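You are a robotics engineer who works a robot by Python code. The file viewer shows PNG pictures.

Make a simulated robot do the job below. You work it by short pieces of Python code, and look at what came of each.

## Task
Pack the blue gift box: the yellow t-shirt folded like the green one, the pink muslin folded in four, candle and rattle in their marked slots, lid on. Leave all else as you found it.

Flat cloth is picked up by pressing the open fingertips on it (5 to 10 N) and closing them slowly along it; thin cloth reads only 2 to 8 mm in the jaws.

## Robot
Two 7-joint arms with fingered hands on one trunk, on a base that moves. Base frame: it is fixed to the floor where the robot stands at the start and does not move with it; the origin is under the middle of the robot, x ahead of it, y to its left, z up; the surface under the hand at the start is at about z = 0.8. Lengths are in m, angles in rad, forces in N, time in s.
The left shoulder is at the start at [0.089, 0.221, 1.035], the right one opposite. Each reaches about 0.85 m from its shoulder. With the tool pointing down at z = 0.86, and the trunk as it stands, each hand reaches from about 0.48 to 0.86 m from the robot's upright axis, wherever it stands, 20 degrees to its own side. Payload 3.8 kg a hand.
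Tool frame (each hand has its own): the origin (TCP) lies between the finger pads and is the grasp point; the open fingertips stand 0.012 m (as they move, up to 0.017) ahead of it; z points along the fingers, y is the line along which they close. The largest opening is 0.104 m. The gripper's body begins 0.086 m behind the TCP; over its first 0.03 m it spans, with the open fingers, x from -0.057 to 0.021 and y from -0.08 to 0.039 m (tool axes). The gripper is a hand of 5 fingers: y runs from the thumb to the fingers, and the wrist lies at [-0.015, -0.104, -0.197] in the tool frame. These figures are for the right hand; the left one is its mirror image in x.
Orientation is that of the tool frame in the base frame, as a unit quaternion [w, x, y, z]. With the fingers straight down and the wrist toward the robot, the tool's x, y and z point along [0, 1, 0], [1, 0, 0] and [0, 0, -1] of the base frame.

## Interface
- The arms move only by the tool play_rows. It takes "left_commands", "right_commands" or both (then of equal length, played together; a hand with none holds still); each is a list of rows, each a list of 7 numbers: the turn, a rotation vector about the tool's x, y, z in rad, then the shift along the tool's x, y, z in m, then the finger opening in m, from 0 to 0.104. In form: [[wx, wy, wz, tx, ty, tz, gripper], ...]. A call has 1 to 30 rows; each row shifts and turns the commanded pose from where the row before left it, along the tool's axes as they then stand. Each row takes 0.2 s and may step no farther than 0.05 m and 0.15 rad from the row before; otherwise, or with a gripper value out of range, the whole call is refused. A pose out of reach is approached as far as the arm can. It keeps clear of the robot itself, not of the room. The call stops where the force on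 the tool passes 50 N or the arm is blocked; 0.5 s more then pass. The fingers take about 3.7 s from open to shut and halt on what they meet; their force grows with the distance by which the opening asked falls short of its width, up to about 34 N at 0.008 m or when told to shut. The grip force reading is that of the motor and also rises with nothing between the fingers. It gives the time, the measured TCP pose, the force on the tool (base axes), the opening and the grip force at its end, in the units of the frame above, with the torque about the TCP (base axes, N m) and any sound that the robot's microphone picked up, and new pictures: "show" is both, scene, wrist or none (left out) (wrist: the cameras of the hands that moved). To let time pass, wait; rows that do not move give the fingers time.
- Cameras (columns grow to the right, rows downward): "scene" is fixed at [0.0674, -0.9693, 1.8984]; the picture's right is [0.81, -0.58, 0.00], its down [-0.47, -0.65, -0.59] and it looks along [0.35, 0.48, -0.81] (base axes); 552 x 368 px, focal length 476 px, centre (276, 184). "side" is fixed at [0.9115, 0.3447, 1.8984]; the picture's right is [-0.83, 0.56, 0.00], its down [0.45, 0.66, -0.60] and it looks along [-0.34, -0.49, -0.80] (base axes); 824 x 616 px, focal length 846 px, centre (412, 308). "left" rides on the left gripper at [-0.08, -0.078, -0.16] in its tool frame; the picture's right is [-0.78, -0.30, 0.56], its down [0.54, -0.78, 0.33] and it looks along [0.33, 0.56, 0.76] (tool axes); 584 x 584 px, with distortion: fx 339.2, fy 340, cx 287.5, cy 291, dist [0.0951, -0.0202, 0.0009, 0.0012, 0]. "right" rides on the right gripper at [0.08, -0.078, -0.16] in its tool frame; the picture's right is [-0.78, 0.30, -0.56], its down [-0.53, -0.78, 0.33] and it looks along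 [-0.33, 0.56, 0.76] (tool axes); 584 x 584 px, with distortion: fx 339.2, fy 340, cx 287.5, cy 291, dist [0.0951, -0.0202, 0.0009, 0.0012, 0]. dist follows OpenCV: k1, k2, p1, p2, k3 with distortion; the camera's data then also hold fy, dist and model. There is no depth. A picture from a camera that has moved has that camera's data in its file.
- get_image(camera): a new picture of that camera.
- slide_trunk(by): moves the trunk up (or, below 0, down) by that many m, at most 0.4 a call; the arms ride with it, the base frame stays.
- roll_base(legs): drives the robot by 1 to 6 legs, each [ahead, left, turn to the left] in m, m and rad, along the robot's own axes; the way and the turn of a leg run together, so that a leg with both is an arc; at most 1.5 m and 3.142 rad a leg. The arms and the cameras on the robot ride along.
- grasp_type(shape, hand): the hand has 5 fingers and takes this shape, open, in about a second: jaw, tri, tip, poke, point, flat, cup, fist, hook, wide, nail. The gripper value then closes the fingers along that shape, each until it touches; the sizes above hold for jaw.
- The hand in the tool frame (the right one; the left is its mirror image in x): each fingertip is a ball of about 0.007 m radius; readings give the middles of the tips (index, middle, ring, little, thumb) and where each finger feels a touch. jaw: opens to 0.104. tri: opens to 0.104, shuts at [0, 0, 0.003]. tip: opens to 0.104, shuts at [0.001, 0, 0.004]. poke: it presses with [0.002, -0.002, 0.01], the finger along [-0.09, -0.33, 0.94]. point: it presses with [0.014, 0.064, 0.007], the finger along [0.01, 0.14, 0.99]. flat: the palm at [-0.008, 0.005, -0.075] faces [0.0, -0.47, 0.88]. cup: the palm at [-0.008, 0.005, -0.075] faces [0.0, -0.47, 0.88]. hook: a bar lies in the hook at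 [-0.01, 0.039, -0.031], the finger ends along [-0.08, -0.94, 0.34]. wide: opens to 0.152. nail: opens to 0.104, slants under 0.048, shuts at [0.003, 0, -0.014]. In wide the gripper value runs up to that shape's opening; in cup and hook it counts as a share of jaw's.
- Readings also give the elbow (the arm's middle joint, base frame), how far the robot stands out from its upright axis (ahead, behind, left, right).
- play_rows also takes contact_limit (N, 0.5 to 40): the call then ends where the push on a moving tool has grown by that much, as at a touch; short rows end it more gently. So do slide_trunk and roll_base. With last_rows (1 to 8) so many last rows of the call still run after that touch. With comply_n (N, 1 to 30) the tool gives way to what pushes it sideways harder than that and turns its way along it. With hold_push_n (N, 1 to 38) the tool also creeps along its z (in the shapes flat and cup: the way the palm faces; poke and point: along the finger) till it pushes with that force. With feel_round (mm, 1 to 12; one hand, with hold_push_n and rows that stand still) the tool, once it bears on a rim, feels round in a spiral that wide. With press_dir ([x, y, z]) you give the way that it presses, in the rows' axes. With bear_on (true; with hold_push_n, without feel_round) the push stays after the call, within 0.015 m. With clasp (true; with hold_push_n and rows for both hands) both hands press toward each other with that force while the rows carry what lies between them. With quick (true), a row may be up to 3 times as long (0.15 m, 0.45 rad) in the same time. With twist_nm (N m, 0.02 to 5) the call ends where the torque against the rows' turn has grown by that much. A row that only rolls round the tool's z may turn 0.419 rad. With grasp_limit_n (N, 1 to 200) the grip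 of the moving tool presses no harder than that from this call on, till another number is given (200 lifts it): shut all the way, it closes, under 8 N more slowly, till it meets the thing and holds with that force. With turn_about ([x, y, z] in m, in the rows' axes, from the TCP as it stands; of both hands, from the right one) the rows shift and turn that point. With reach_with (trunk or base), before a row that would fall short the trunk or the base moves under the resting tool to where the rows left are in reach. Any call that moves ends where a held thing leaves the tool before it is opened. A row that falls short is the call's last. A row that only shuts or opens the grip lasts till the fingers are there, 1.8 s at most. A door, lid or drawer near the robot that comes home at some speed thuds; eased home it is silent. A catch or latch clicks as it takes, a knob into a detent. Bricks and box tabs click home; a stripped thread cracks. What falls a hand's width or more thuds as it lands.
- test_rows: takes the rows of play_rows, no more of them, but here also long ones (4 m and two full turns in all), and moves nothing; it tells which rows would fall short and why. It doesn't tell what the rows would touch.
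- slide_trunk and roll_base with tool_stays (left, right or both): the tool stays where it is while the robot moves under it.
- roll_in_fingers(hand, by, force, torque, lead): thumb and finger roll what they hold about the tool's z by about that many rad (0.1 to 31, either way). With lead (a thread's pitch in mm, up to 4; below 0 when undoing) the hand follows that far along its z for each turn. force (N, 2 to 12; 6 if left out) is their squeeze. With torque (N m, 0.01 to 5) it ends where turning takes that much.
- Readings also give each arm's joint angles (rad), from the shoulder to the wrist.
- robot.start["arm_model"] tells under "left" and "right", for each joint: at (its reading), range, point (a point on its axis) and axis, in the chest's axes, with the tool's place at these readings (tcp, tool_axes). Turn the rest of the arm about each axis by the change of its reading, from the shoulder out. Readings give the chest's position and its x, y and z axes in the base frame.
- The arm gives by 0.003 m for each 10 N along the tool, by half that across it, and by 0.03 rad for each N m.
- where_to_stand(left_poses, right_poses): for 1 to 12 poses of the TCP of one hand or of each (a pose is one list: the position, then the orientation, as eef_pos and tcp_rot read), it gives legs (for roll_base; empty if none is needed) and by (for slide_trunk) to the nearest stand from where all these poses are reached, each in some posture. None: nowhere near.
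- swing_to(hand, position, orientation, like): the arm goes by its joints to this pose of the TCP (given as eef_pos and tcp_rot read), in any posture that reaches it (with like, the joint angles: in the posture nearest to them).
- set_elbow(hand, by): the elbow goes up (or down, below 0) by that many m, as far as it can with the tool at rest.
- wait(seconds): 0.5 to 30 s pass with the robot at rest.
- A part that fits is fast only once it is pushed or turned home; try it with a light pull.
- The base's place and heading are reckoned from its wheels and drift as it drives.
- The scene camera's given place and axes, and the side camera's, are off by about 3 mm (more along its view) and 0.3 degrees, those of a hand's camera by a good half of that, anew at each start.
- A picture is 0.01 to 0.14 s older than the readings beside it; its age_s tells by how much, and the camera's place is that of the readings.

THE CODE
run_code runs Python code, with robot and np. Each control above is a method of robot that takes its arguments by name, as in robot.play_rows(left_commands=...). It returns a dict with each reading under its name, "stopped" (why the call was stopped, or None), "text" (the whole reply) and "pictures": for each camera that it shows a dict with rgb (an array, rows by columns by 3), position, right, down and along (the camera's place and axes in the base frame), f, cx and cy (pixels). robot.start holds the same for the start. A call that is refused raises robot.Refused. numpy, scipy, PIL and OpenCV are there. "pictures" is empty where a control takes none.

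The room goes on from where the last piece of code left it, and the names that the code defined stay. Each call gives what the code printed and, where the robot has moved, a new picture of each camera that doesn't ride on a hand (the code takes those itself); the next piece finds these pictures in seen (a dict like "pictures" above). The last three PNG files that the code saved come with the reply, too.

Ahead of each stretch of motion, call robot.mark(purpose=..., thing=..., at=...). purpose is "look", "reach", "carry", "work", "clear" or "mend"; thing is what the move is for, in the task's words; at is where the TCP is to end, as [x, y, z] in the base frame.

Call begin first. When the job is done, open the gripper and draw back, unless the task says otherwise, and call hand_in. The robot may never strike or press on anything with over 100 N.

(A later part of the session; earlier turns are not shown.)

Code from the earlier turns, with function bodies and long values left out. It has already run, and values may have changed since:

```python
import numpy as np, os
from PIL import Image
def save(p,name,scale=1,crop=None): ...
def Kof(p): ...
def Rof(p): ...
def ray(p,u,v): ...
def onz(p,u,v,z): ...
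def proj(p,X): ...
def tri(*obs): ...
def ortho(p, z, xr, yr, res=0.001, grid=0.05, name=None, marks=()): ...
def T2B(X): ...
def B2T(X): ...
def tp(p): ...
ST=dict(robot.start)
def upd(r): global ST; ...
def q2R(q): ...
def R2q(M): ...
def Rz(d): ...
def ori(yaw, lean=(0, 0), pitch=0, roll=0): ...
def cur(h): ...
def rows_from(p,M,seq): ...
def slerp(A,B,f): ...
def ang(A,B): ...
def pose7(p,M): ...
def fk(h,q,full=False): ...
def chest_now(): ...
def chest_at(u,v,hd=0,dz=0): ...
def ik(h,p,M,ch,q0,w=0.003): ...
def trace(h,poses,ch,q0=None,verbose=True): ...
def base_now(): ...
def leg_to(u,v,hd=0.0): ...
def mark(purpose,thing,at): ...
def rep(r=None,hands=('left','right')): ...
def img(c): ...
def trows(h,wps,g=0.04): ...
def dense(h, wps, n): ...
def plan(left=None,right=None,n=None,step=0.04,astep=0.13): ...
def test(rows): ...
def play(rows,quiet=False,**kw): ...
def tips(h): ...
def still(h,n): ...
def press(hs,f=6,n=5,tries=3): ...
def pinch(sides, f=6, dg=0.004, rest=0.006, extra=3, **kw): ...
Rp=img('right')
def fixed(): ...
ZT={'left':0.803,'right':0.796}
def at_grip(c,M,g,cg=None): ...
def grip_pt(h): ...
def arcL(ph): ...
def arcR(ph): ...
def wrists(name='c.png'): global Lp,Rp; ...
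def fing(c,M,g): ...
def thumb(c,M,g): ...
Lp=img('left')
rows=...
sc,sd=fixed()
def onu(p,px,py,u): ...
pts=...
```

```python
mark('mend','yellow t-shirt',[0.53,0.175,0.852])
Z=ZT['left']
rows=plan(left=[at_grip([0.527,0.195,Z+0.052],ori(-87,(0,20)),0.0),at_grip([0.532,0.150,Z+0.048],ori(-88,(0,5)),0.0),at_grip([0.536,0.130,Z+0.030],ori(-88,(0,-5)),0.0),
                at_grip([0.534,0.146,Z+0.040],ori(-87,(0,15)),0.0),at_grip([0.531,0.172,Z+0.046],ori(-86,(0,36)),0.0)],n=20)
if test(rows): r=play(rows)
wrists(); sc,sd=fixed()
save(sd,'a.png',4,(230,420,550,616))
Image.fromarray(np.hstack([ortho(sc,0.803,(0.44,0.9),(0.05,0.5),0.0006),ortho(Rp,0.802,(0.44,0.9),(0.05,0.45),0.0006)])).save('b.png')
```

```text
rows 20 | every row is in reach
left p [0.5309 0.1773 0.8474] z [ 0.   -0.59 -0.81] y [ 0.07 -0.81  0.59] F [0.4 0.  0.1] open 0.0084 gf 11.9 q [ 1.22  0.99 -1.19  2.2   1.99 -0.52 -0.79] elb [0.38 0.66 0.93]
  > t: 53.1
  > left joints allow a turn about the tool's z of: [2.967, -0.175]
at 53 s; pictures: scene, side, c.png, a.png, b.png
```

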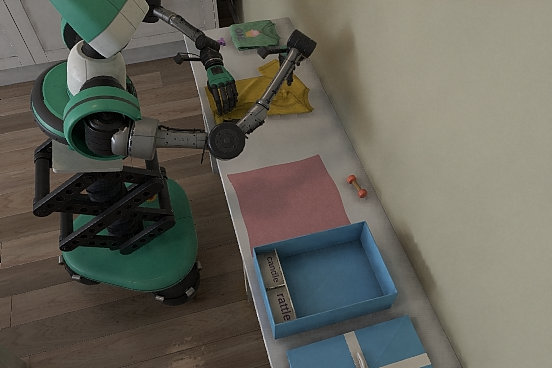

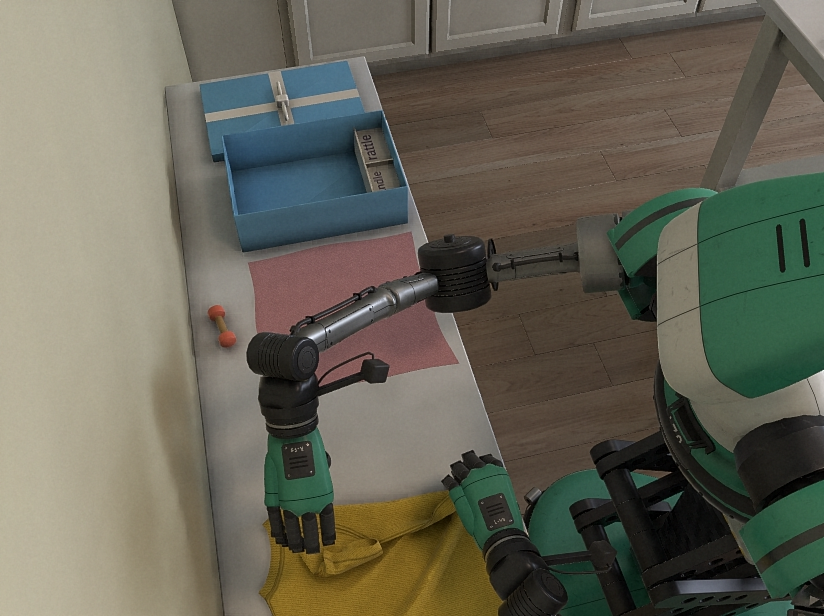

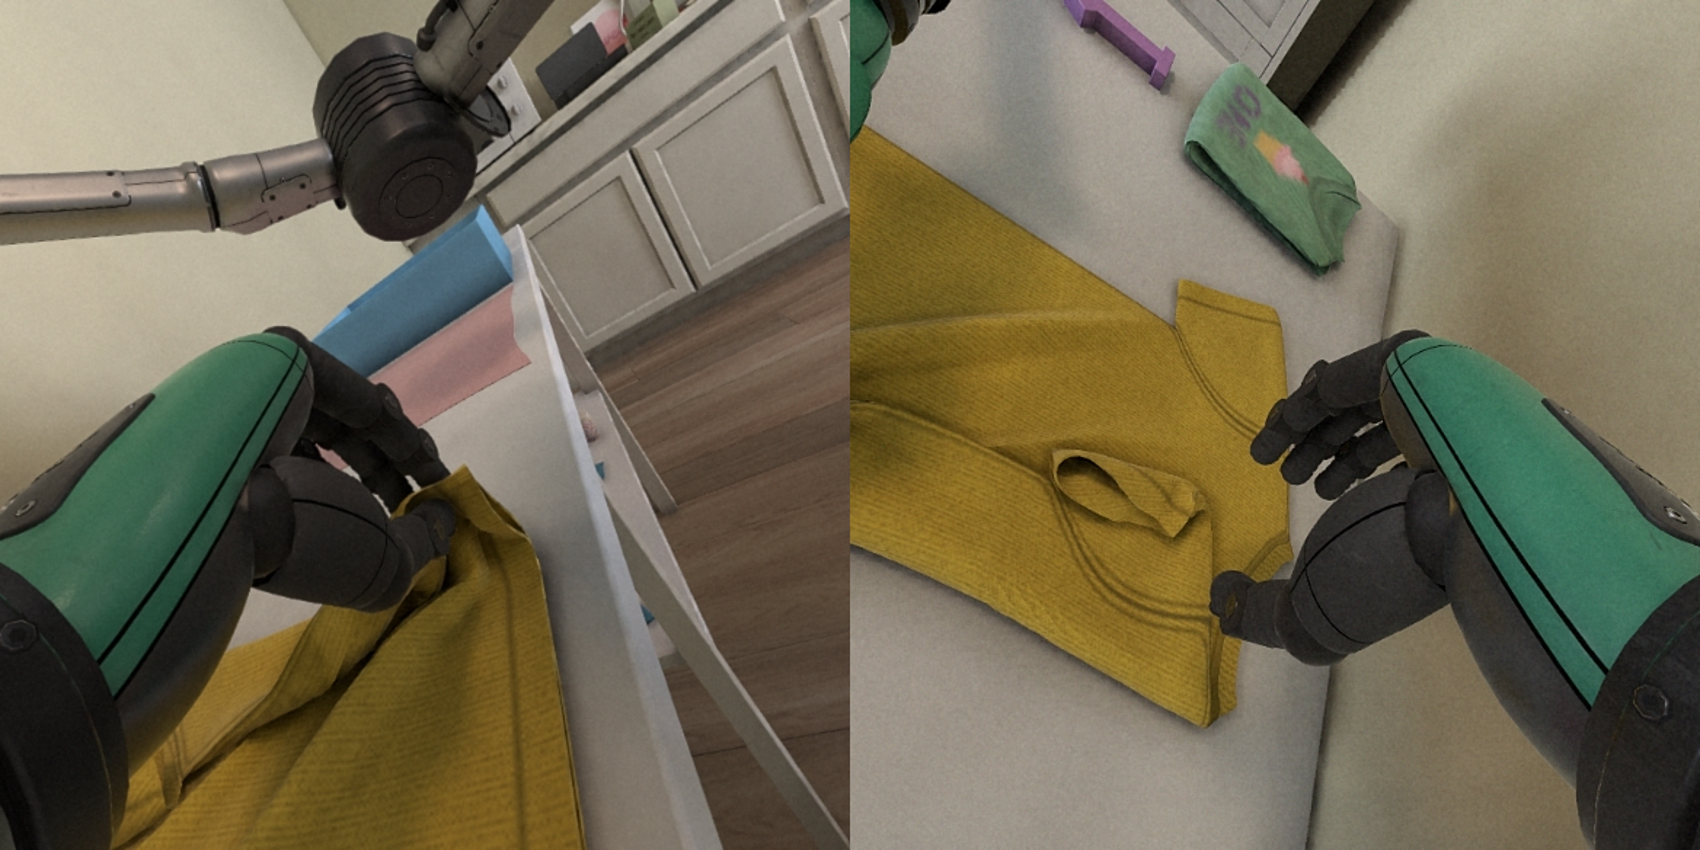

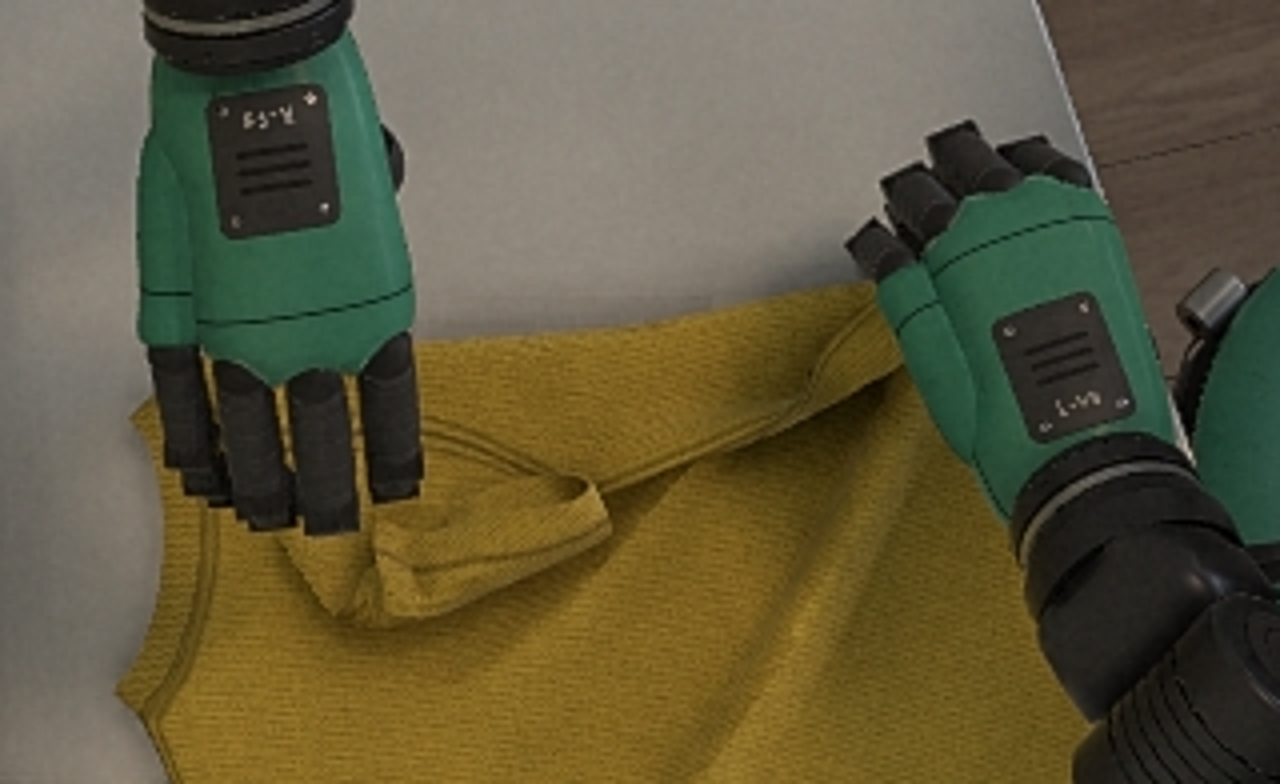

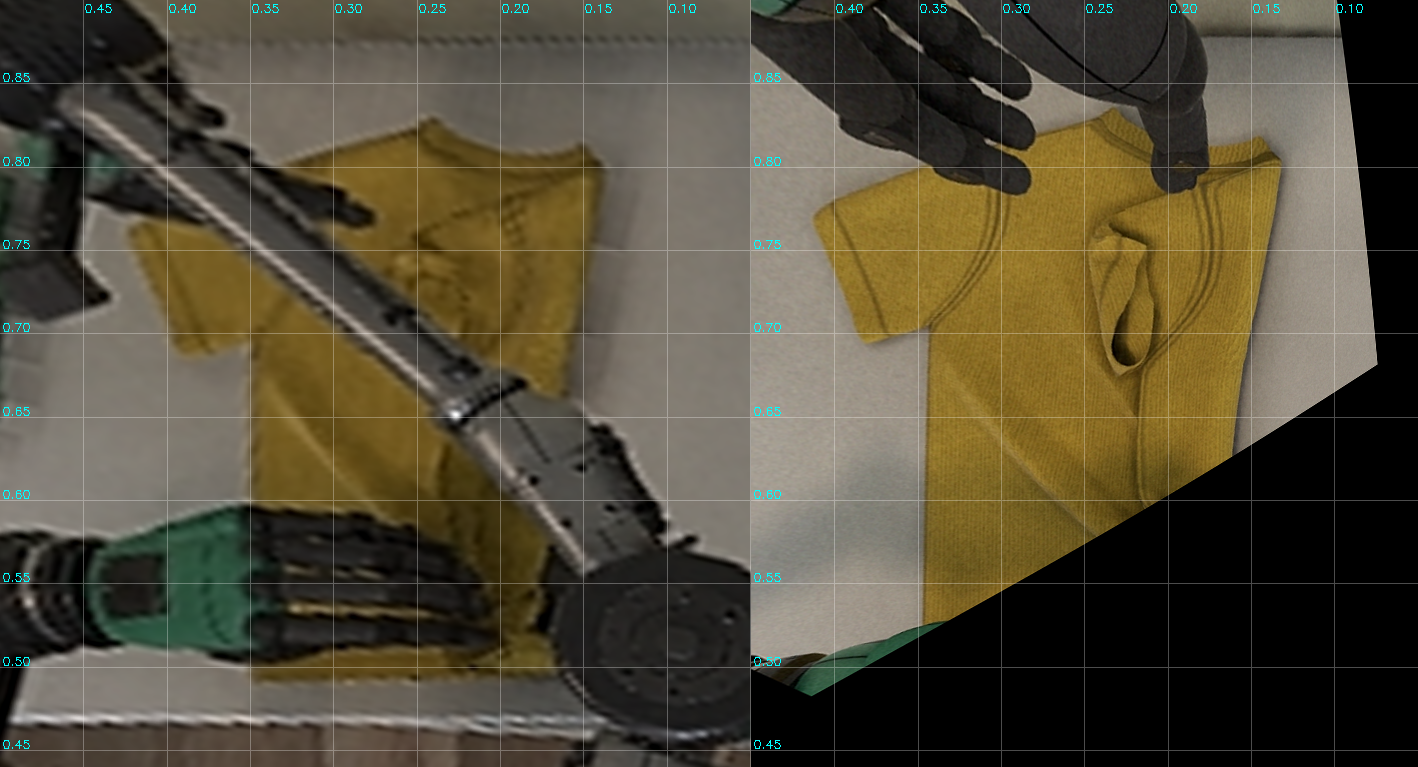

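```python
save(Lp,'a.png',6,(220,290,410,470)); print(tips('left'),ST['left_fingertips'],Lp['position'])
save(sc,'b.png',10,(195,60,300,135))
```

```text
[[0.5256 0.1661 0.8507]
 [0.5422 0.1693 0.8496]
 [0.5589 0.175  0.8498]
 [0.5737 0.1802 0.8603]
 [0.5295 0.1806 0.8453]] [[-0.0061, 0.0106, 0.0039], [0.0107, 0.0086, 0.003], [0.0277, 0.0054, -0.0005], [0.0423, 0.0084, -0.012], [-0.0011, -0.004, -0.0002]] [0.4452 0.3296 0.9345]
at 53 s; pictures: a.png, b.png
```

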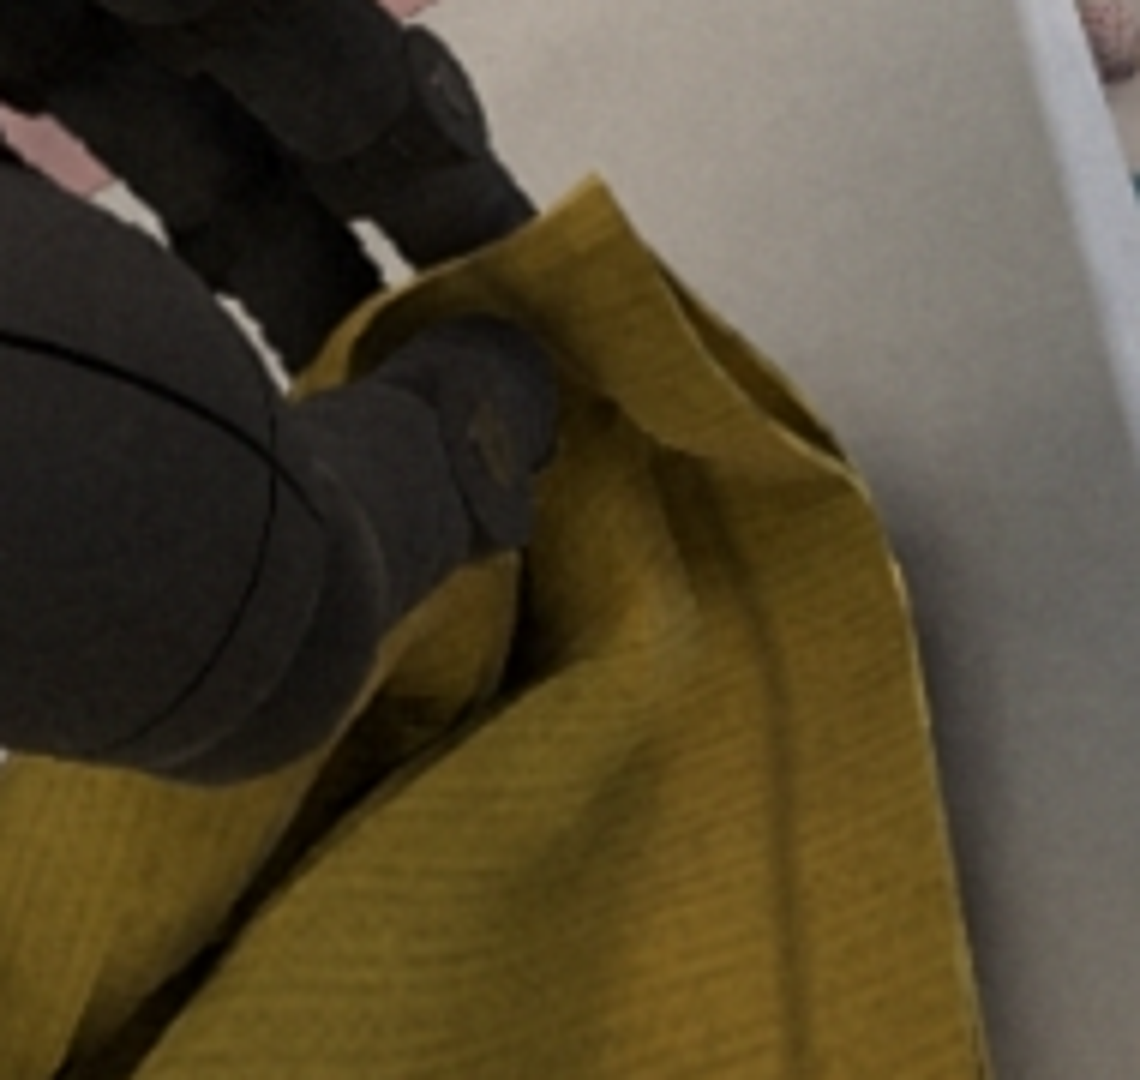

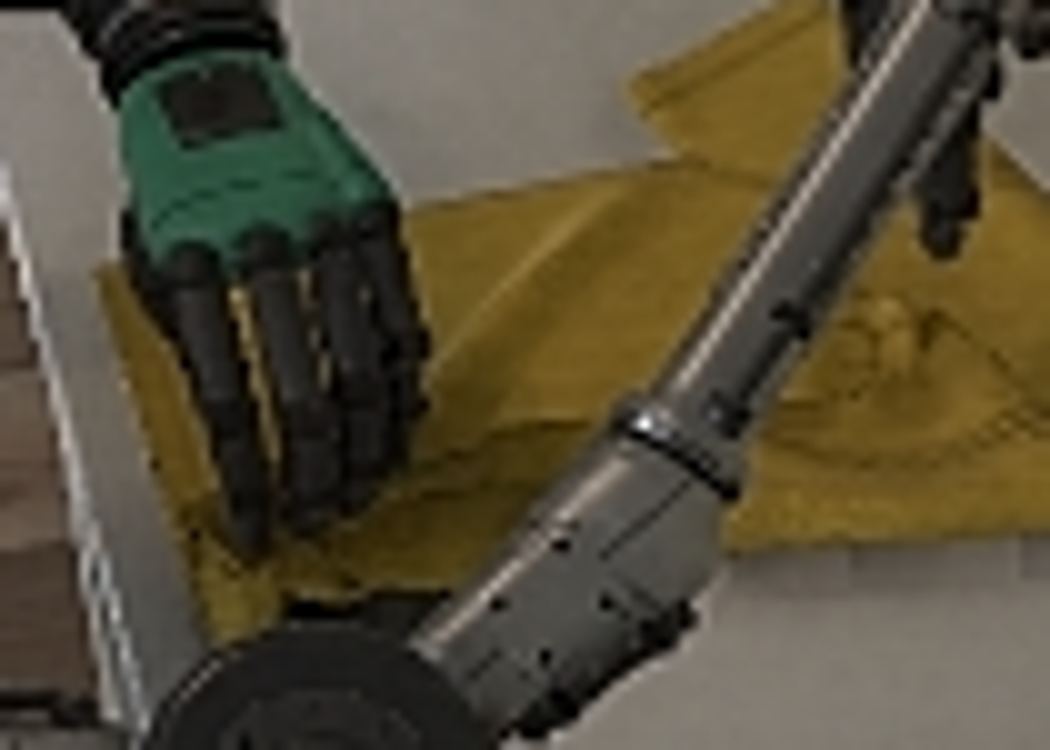

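```python
mark('work','yellow t-shirt',[0.528,0.203,0.84])
rows=plan(left=[at_grip([0.529,0.198,Z+0.038],ori(-86,(0,44)),0.0)],n=5)
if test(rows):
    r=play(rows)
    th=tips('left')[4]; print(th)
    mark('clear','yellow t-shirt',th)
    r=play(plan(left=[thumb(th+[0,0.003,0.002],ori(-86,(0,30)),0.028)],n=7))
wrists(); sc,sd=fixed()
save(sd,'a.png',4,(230,420,550,616))
save(Lp,'b.png',6,(220,290,410,470));print(tips('left'))
```

```text
rows 5 | every row is in reach
left p [0.5282 0.2037 0.8401] z [-0.01 -0.69 -0.73] y [ 0.07 -0.72  0.69] F [0.2 0.1 0. ] open 0.0084 gf 11.5 q [ 0.94  1.05 -0.98  2.18  2.3  -0.57 -1.19] elb [0.34 0.68 0.91]
  > t: 54.6
  > left joints allow a turn about the tool's z of: [2.793, -0.349]
[0.5268 0.2067 0.8376]
left p [0.5291 0.1925 0.8532] z [ 0.01 -0.51 -0.86] y [ 0.07 -0.86  0.5 ] F [-0.1  0.1 -0.1] open 0.0284 gf 0.0 q [ 1.32  1.02 -1.22  2.23  1.92 -0.59 -0.65] elb [0.38 0.67 0.95]
  > t: 56.5
  > left joints allow a turn about the tool's z of: [2.967, -0.175]
[[0.5246 0.1716 0.8603]
 [0.5417 0.1738 0.8606]
 [0.5585 0.1765 0.8628]
 [0.5723 0.1818 0.874 ]
 [0.5273 0.2089 0.8398]]
at 57 s; pictures: scene, side, c.png, a.png, b.png
```

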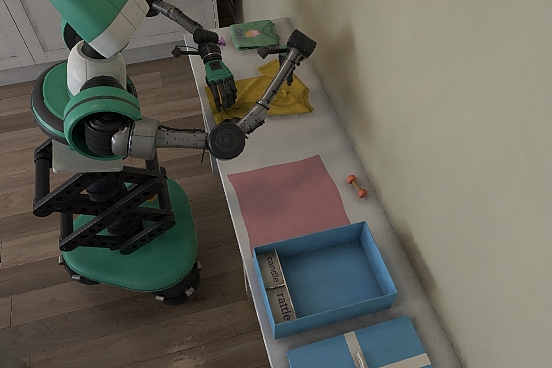

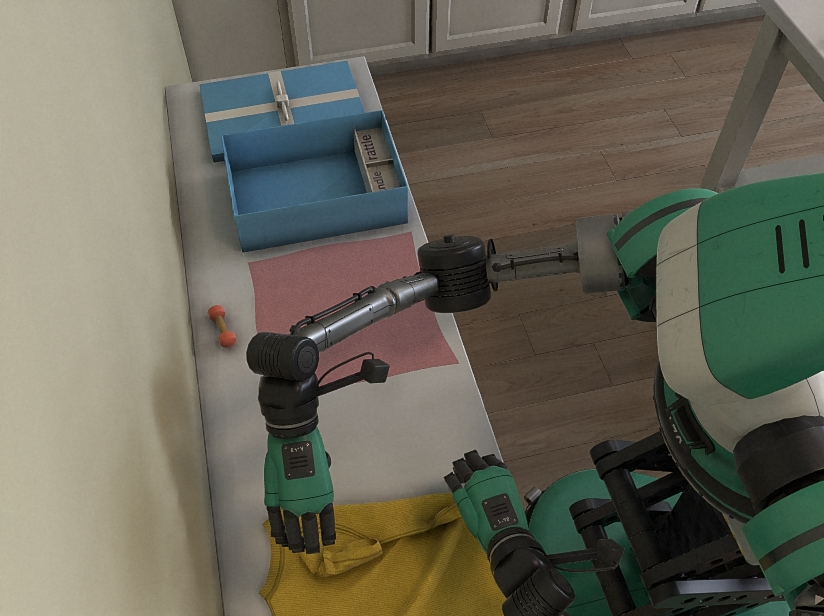

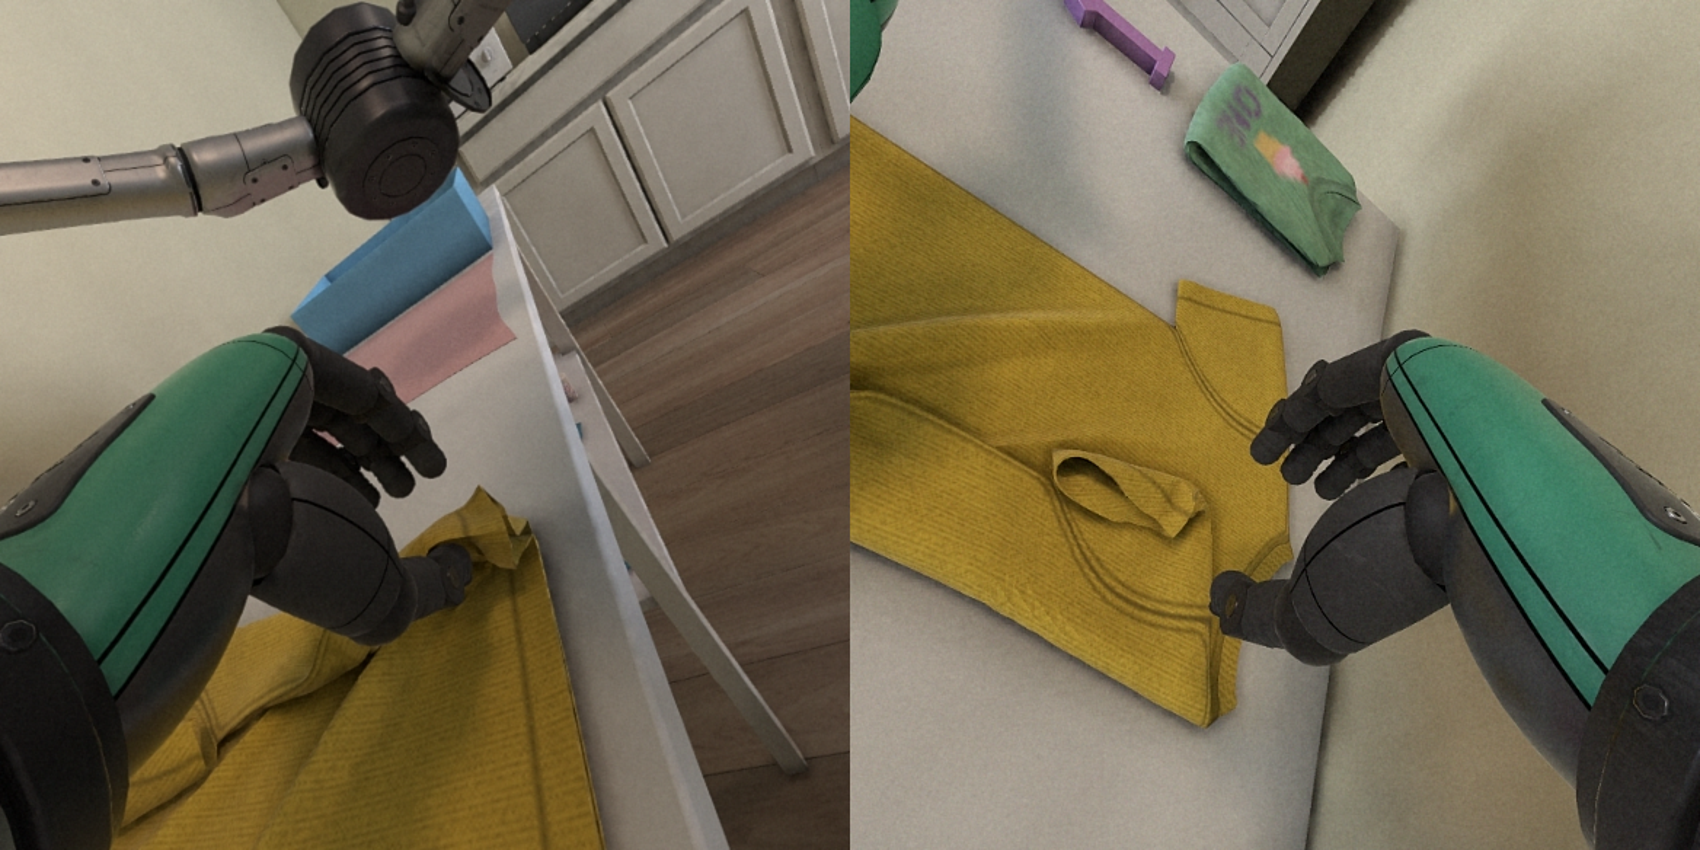

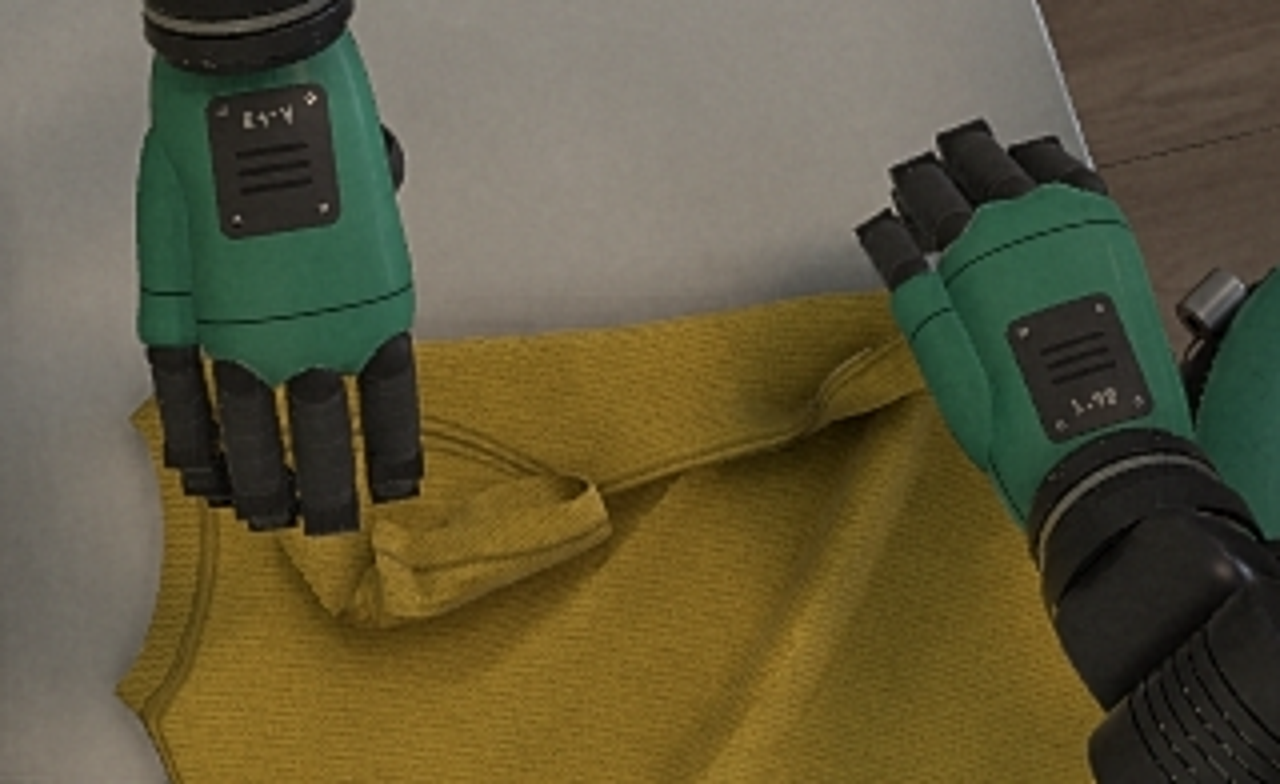

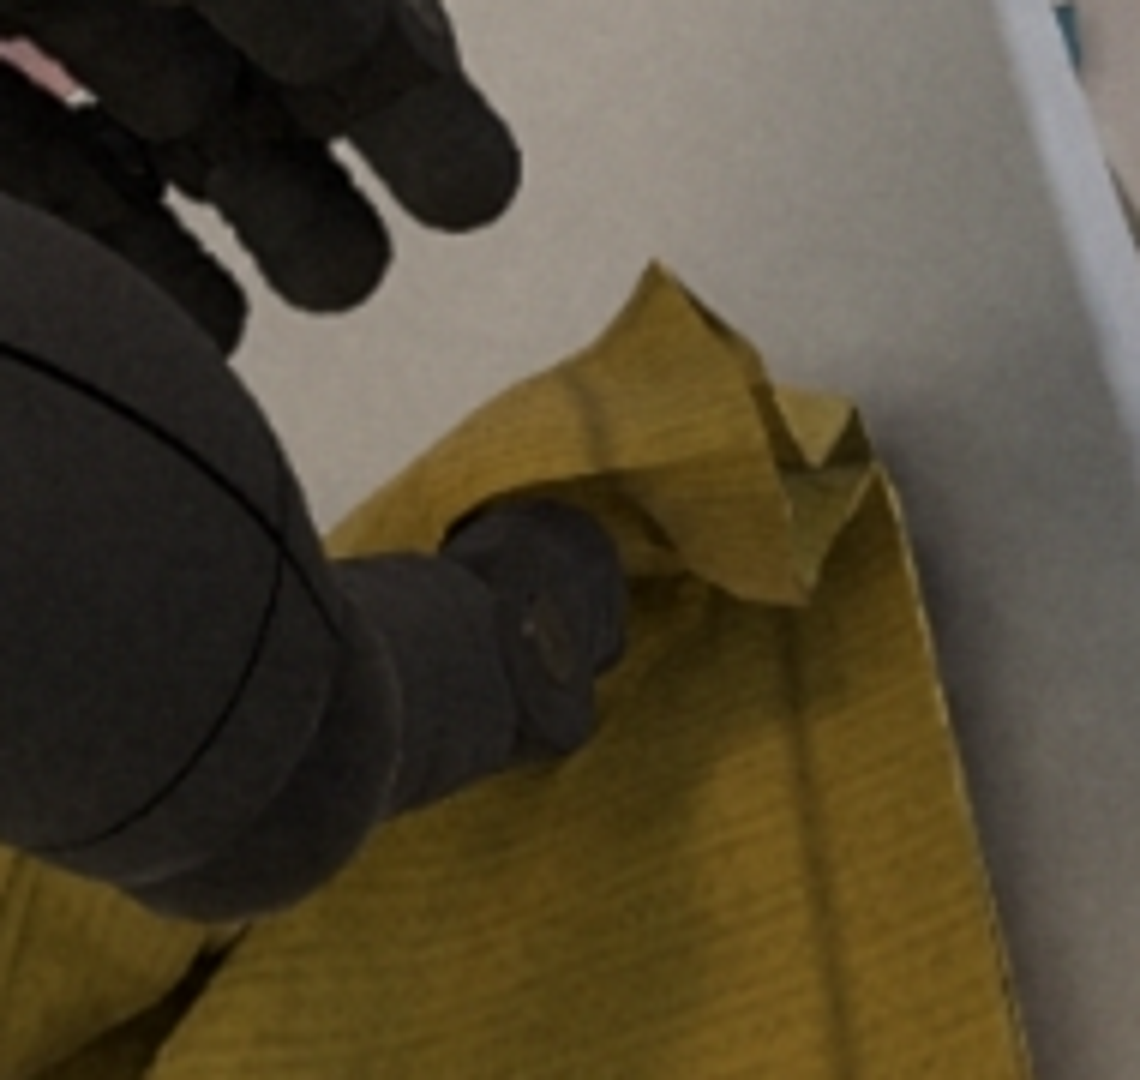

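```python
th=tips('left')[4]
r=play(plan(left=[thumb(th+[0,0.018,0.003],ori(-86,(0,14)),0.045)],n=6))
Lp=img('left'); save(Lp,'b.png',5,(220,290,430,500));print(tips('left'))
sc,sd=fixed(); save(sc,'a.png',10,(195,60,300,135))
```

```text
left p [0.5296 0.1974 0.8525] z [-0.   -0.24 -0.97] y [ 0.07 -0.97  0.24] F [ 0.1 -0.3 -0.4] open 0.0444 gf 0.1 q [ 1.54  0.92 -1.3   2.22  1.68 -0.84 -0.29] elb [0.42 0.65 0.98]
  > t: 58.0
  > left joints allow a turn about the tool's z of: [3.142, -2.618]
[[0.5259 0.1669 0.8553]
 [0.543  0.1695 0.8562]
 [0.5597 0.1705 0.8602]
 [0.5755 0.172  0.8707]
 [0.527  0.2259 0.8424]]
at 58 s; pictures: scene, side, b.png, a.png
```

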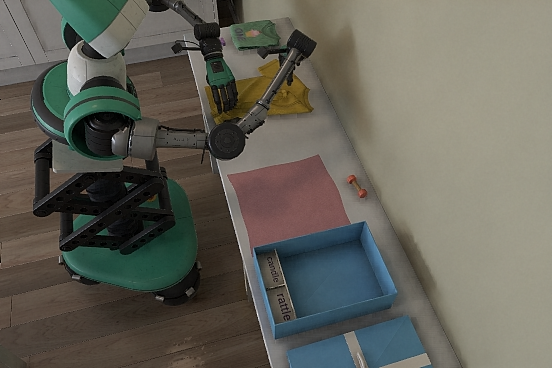

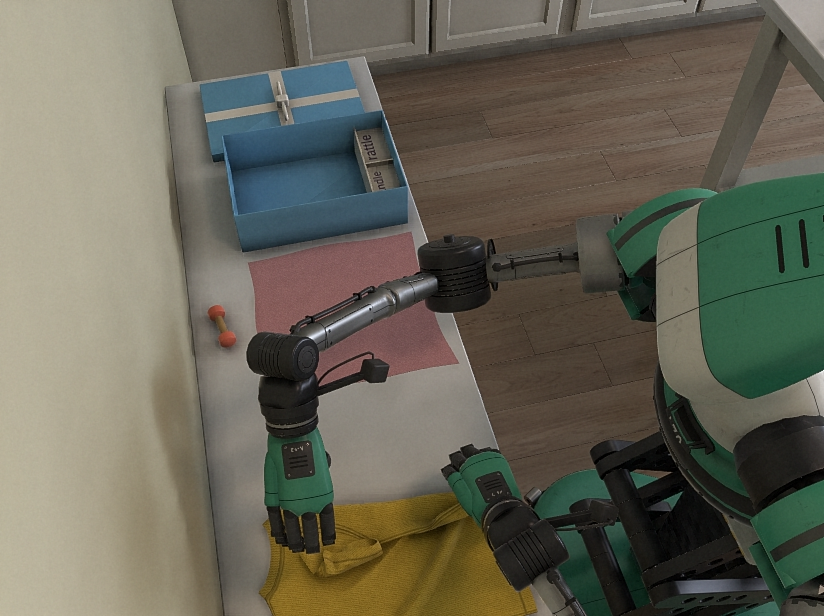

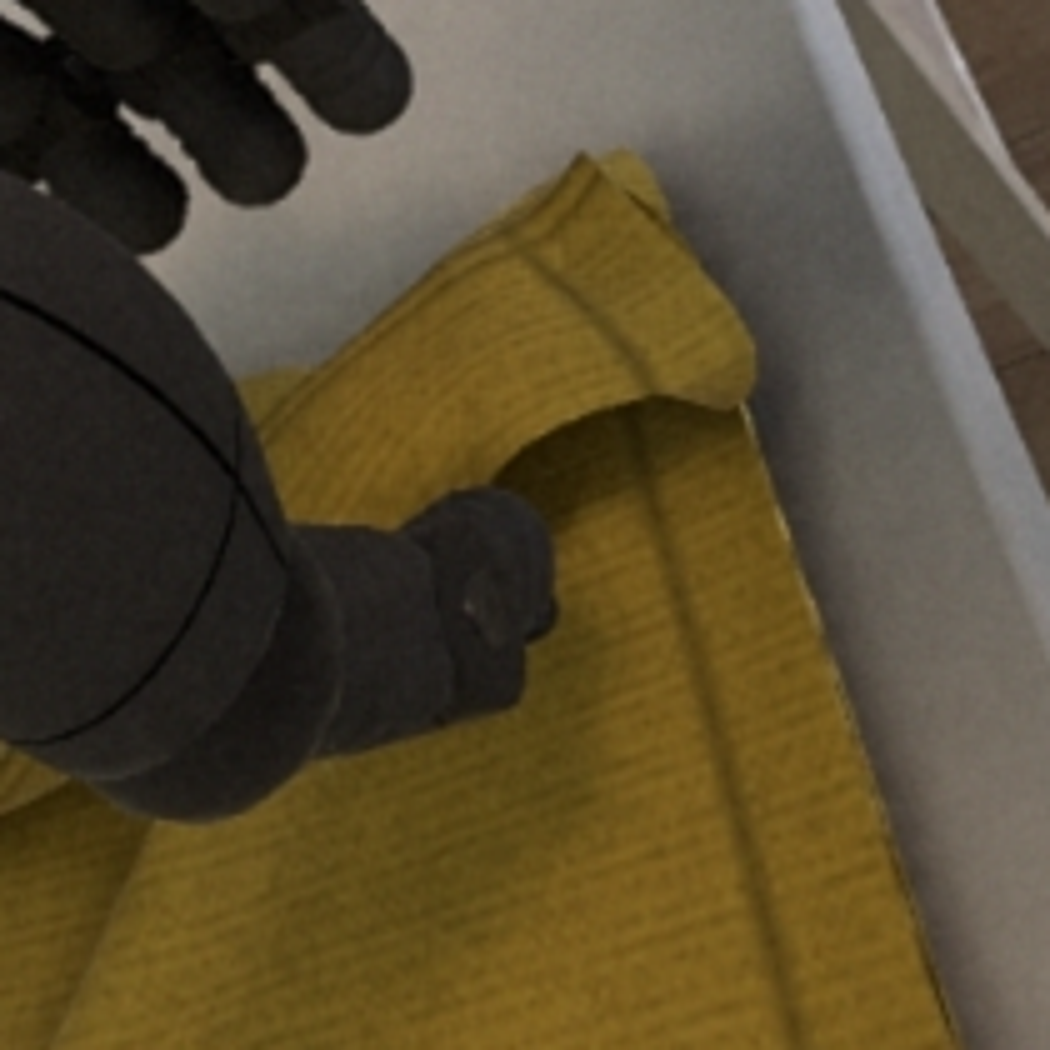

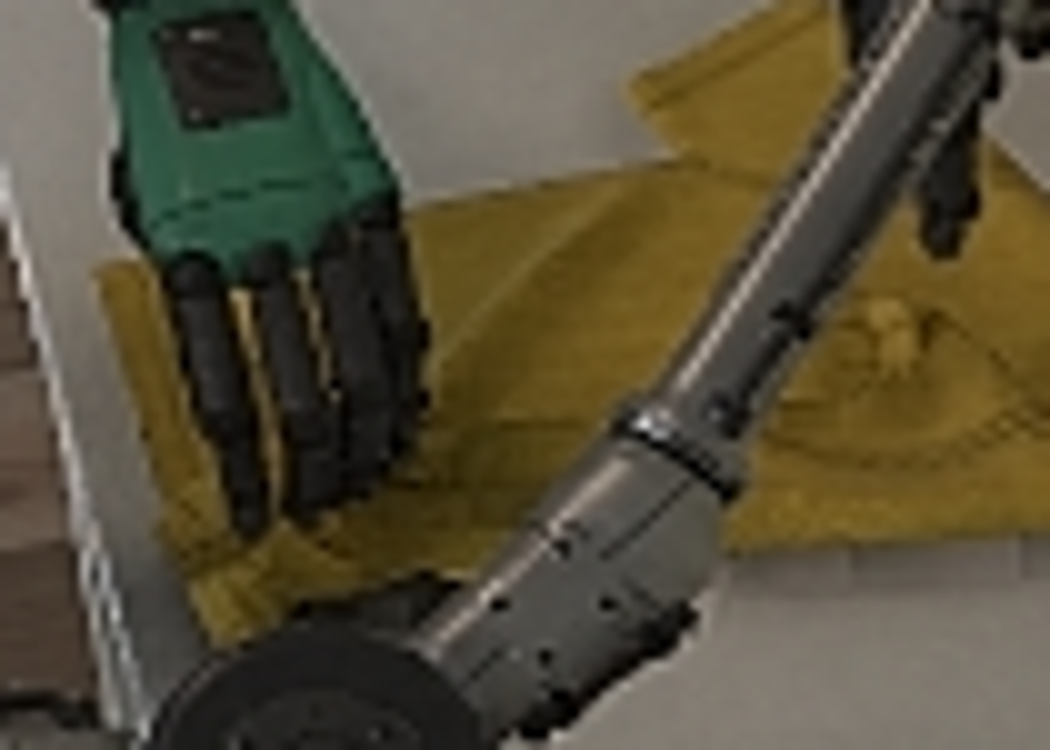

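```python
mark('work','yellow t-shirt',[0.53,0.27,0.83])
ZR=ZT['right']
rows=plan(left=[(*fing([0.524,0.156,Z+0.030],ori(-86,(0,-12)),0.05),0.38),(*fing([0.524,0.20,Z+0.028],ori(-86,(0,-12)),0.05),0.66),(*fing([0.524,0.245,Z+0.021],ori(-86,(0,-8)),0.05),1.0)],
          right=[(*thumb([0.728,0.188,ZR+0.022],ori(88,(0,-12)),0.05),0.38),(*thumb([0.732,0.235,ZR+0.022],ori(88,(0,-12)),0.05),0.66),(*thumb([0.736,0.280,ZR+0.019],ori(88,(0,-8)),0.05),1.0)],n=22)
if test(rows): r=play(rows)
wrists(); sc,sd=fixed()
save(sd,'a.png',4,(230,420,550,616))
save(Lp,'b.png',4,(200,200,450,500))
```

```text
rows 22 | every row is in reach
left p [0.5211 0.2763 0.8334] z [ 0.    0.14 -0.99] y [ 0.07 -0.99 -0.14] F [ 0.  -0.4 -0.4] open 0.0493 gf 0.1 q [ 1.72  0.96 -1.4   2.26  1.64 -1.17 -0.22] elb [0.41 0.66 1.01]
right p [0.7374 0.313  0.8227] z [ 0.    0.14 -0.99] y [0.04 0.99 0.14] F [-0.1 -0.   0.4] open 0.049 gf 0.2 q [ 1.45  0.1  -0.92  1.06  1.47 -1.29 -0.82] elb [ 0.49 -0.01  0.93]
  > t: 62.9
  > left joints allow a turn about the tool's z of: [3.142, -2.793]
  > right joints allow a turn about the tool's z of: [2.793, -0.524]
at 63 s; pictures: scene, side, c.png, a.png, b.png
```

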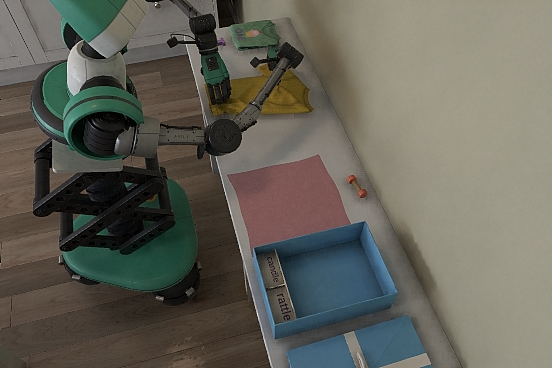

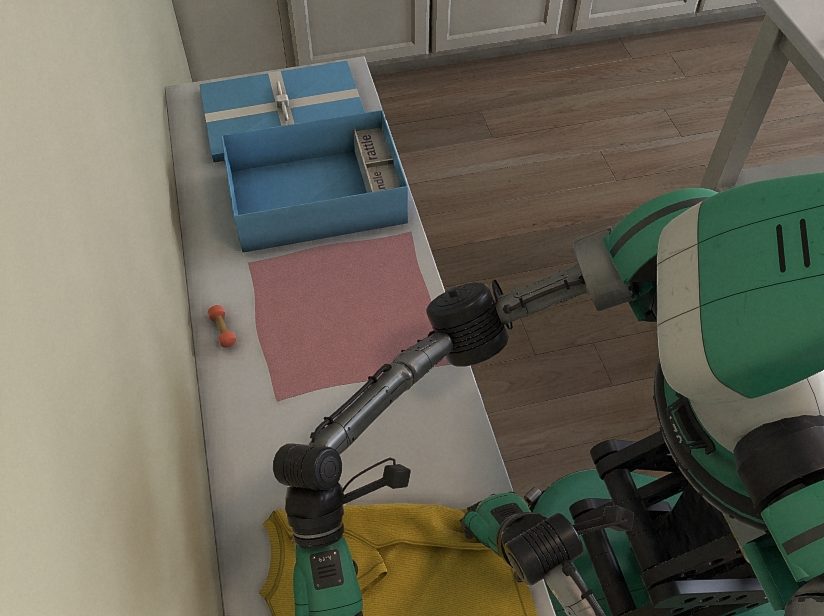

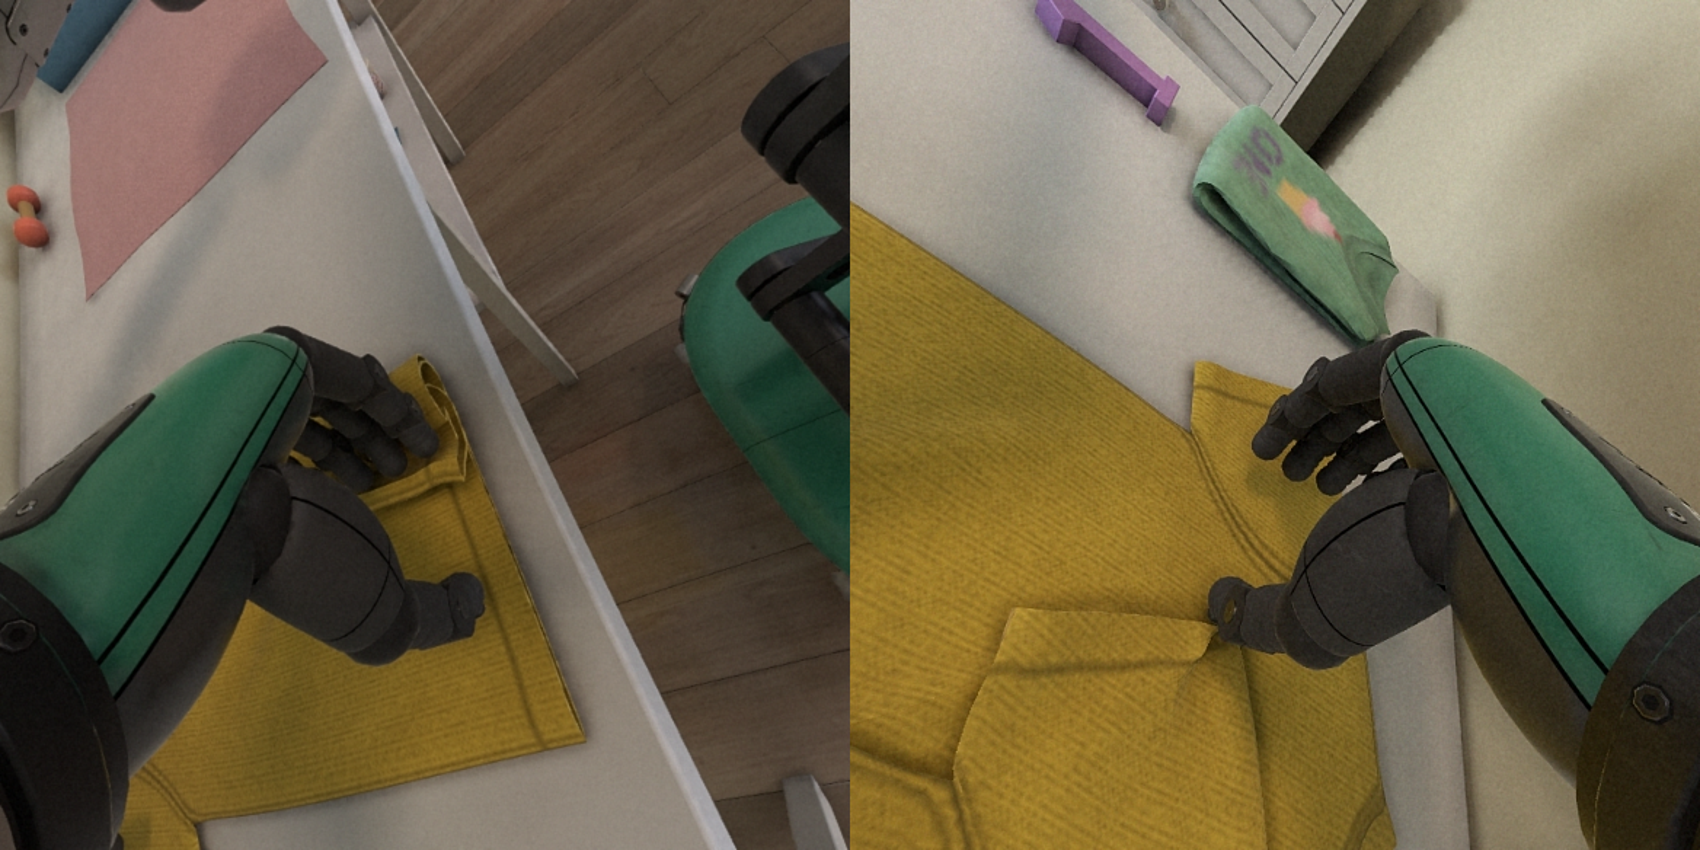

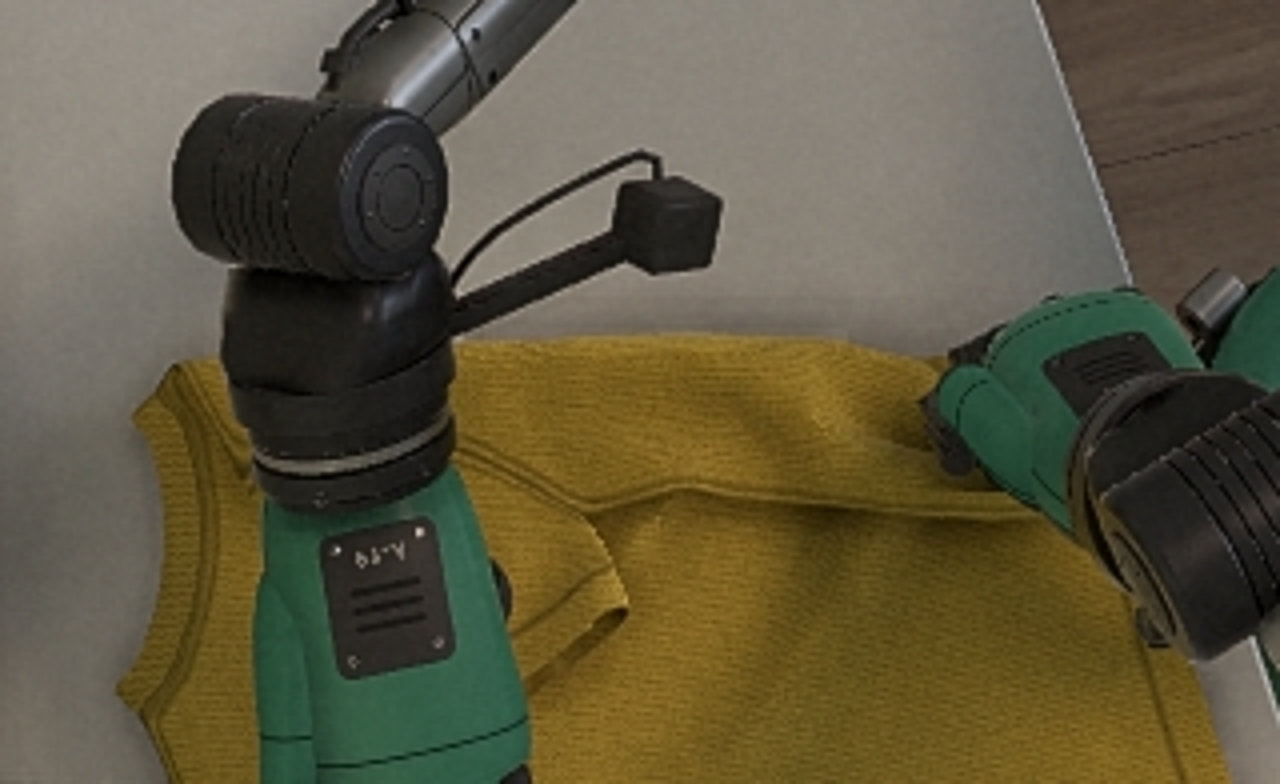

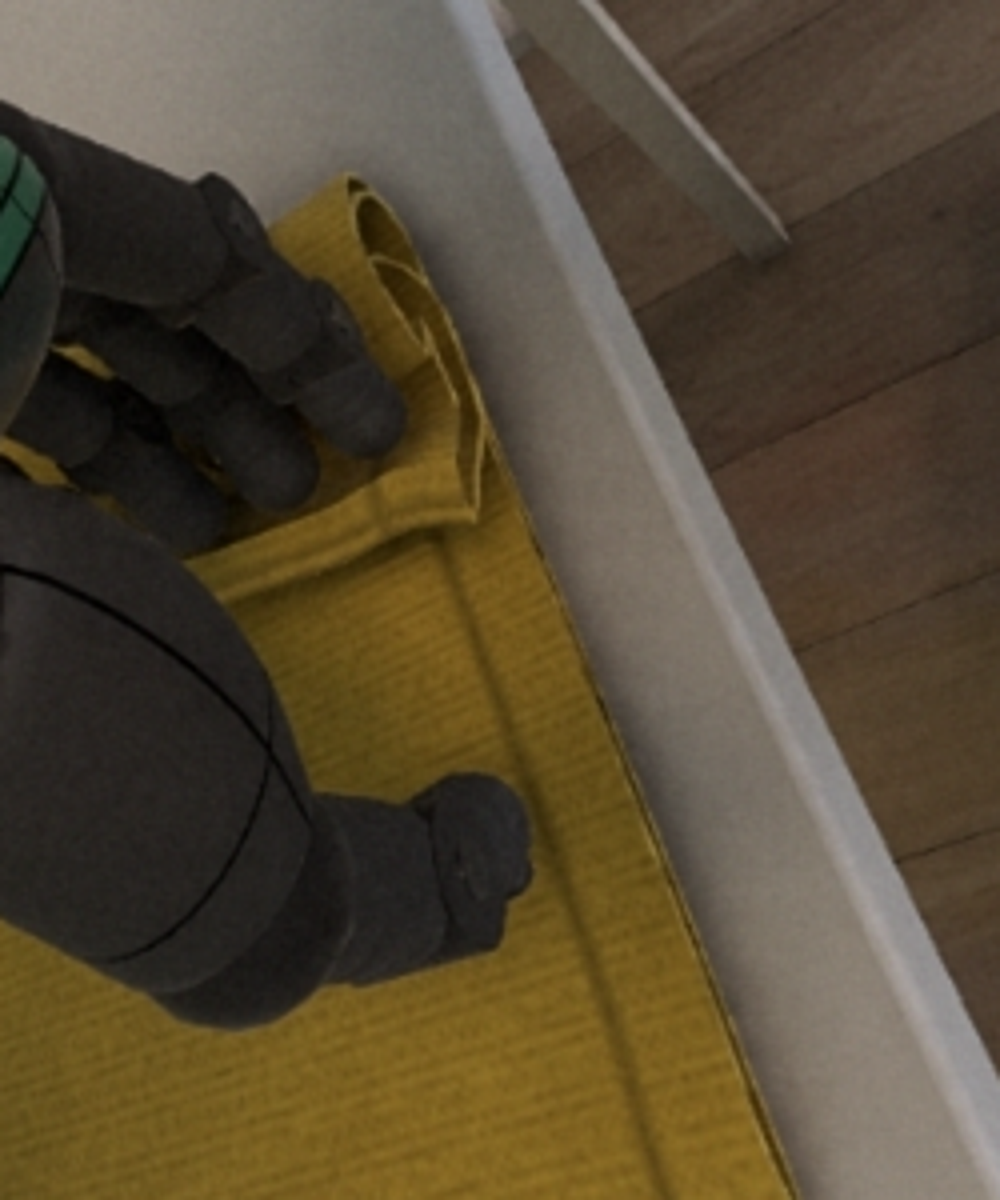

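```python
Image.fromarray(np.hstack([ortho(sc,0.803,(0.44,0.9),(0.05,0.5),0.0006),ortho(sd,0.803,(0.44,0.9),(0.05,0.45),0.0006)])).save('a.png')
Image.fromarray(np.hstack([ortho(Lp,0.806,(0.44,0.9),(0.1,0.5),0.0006),ortho(Rp,0.802,(0.44,0.9),(0.15,0.65),0.0006)])).save('b.png')
```

```text
at 63 s; pictures: a.png, b.png
```

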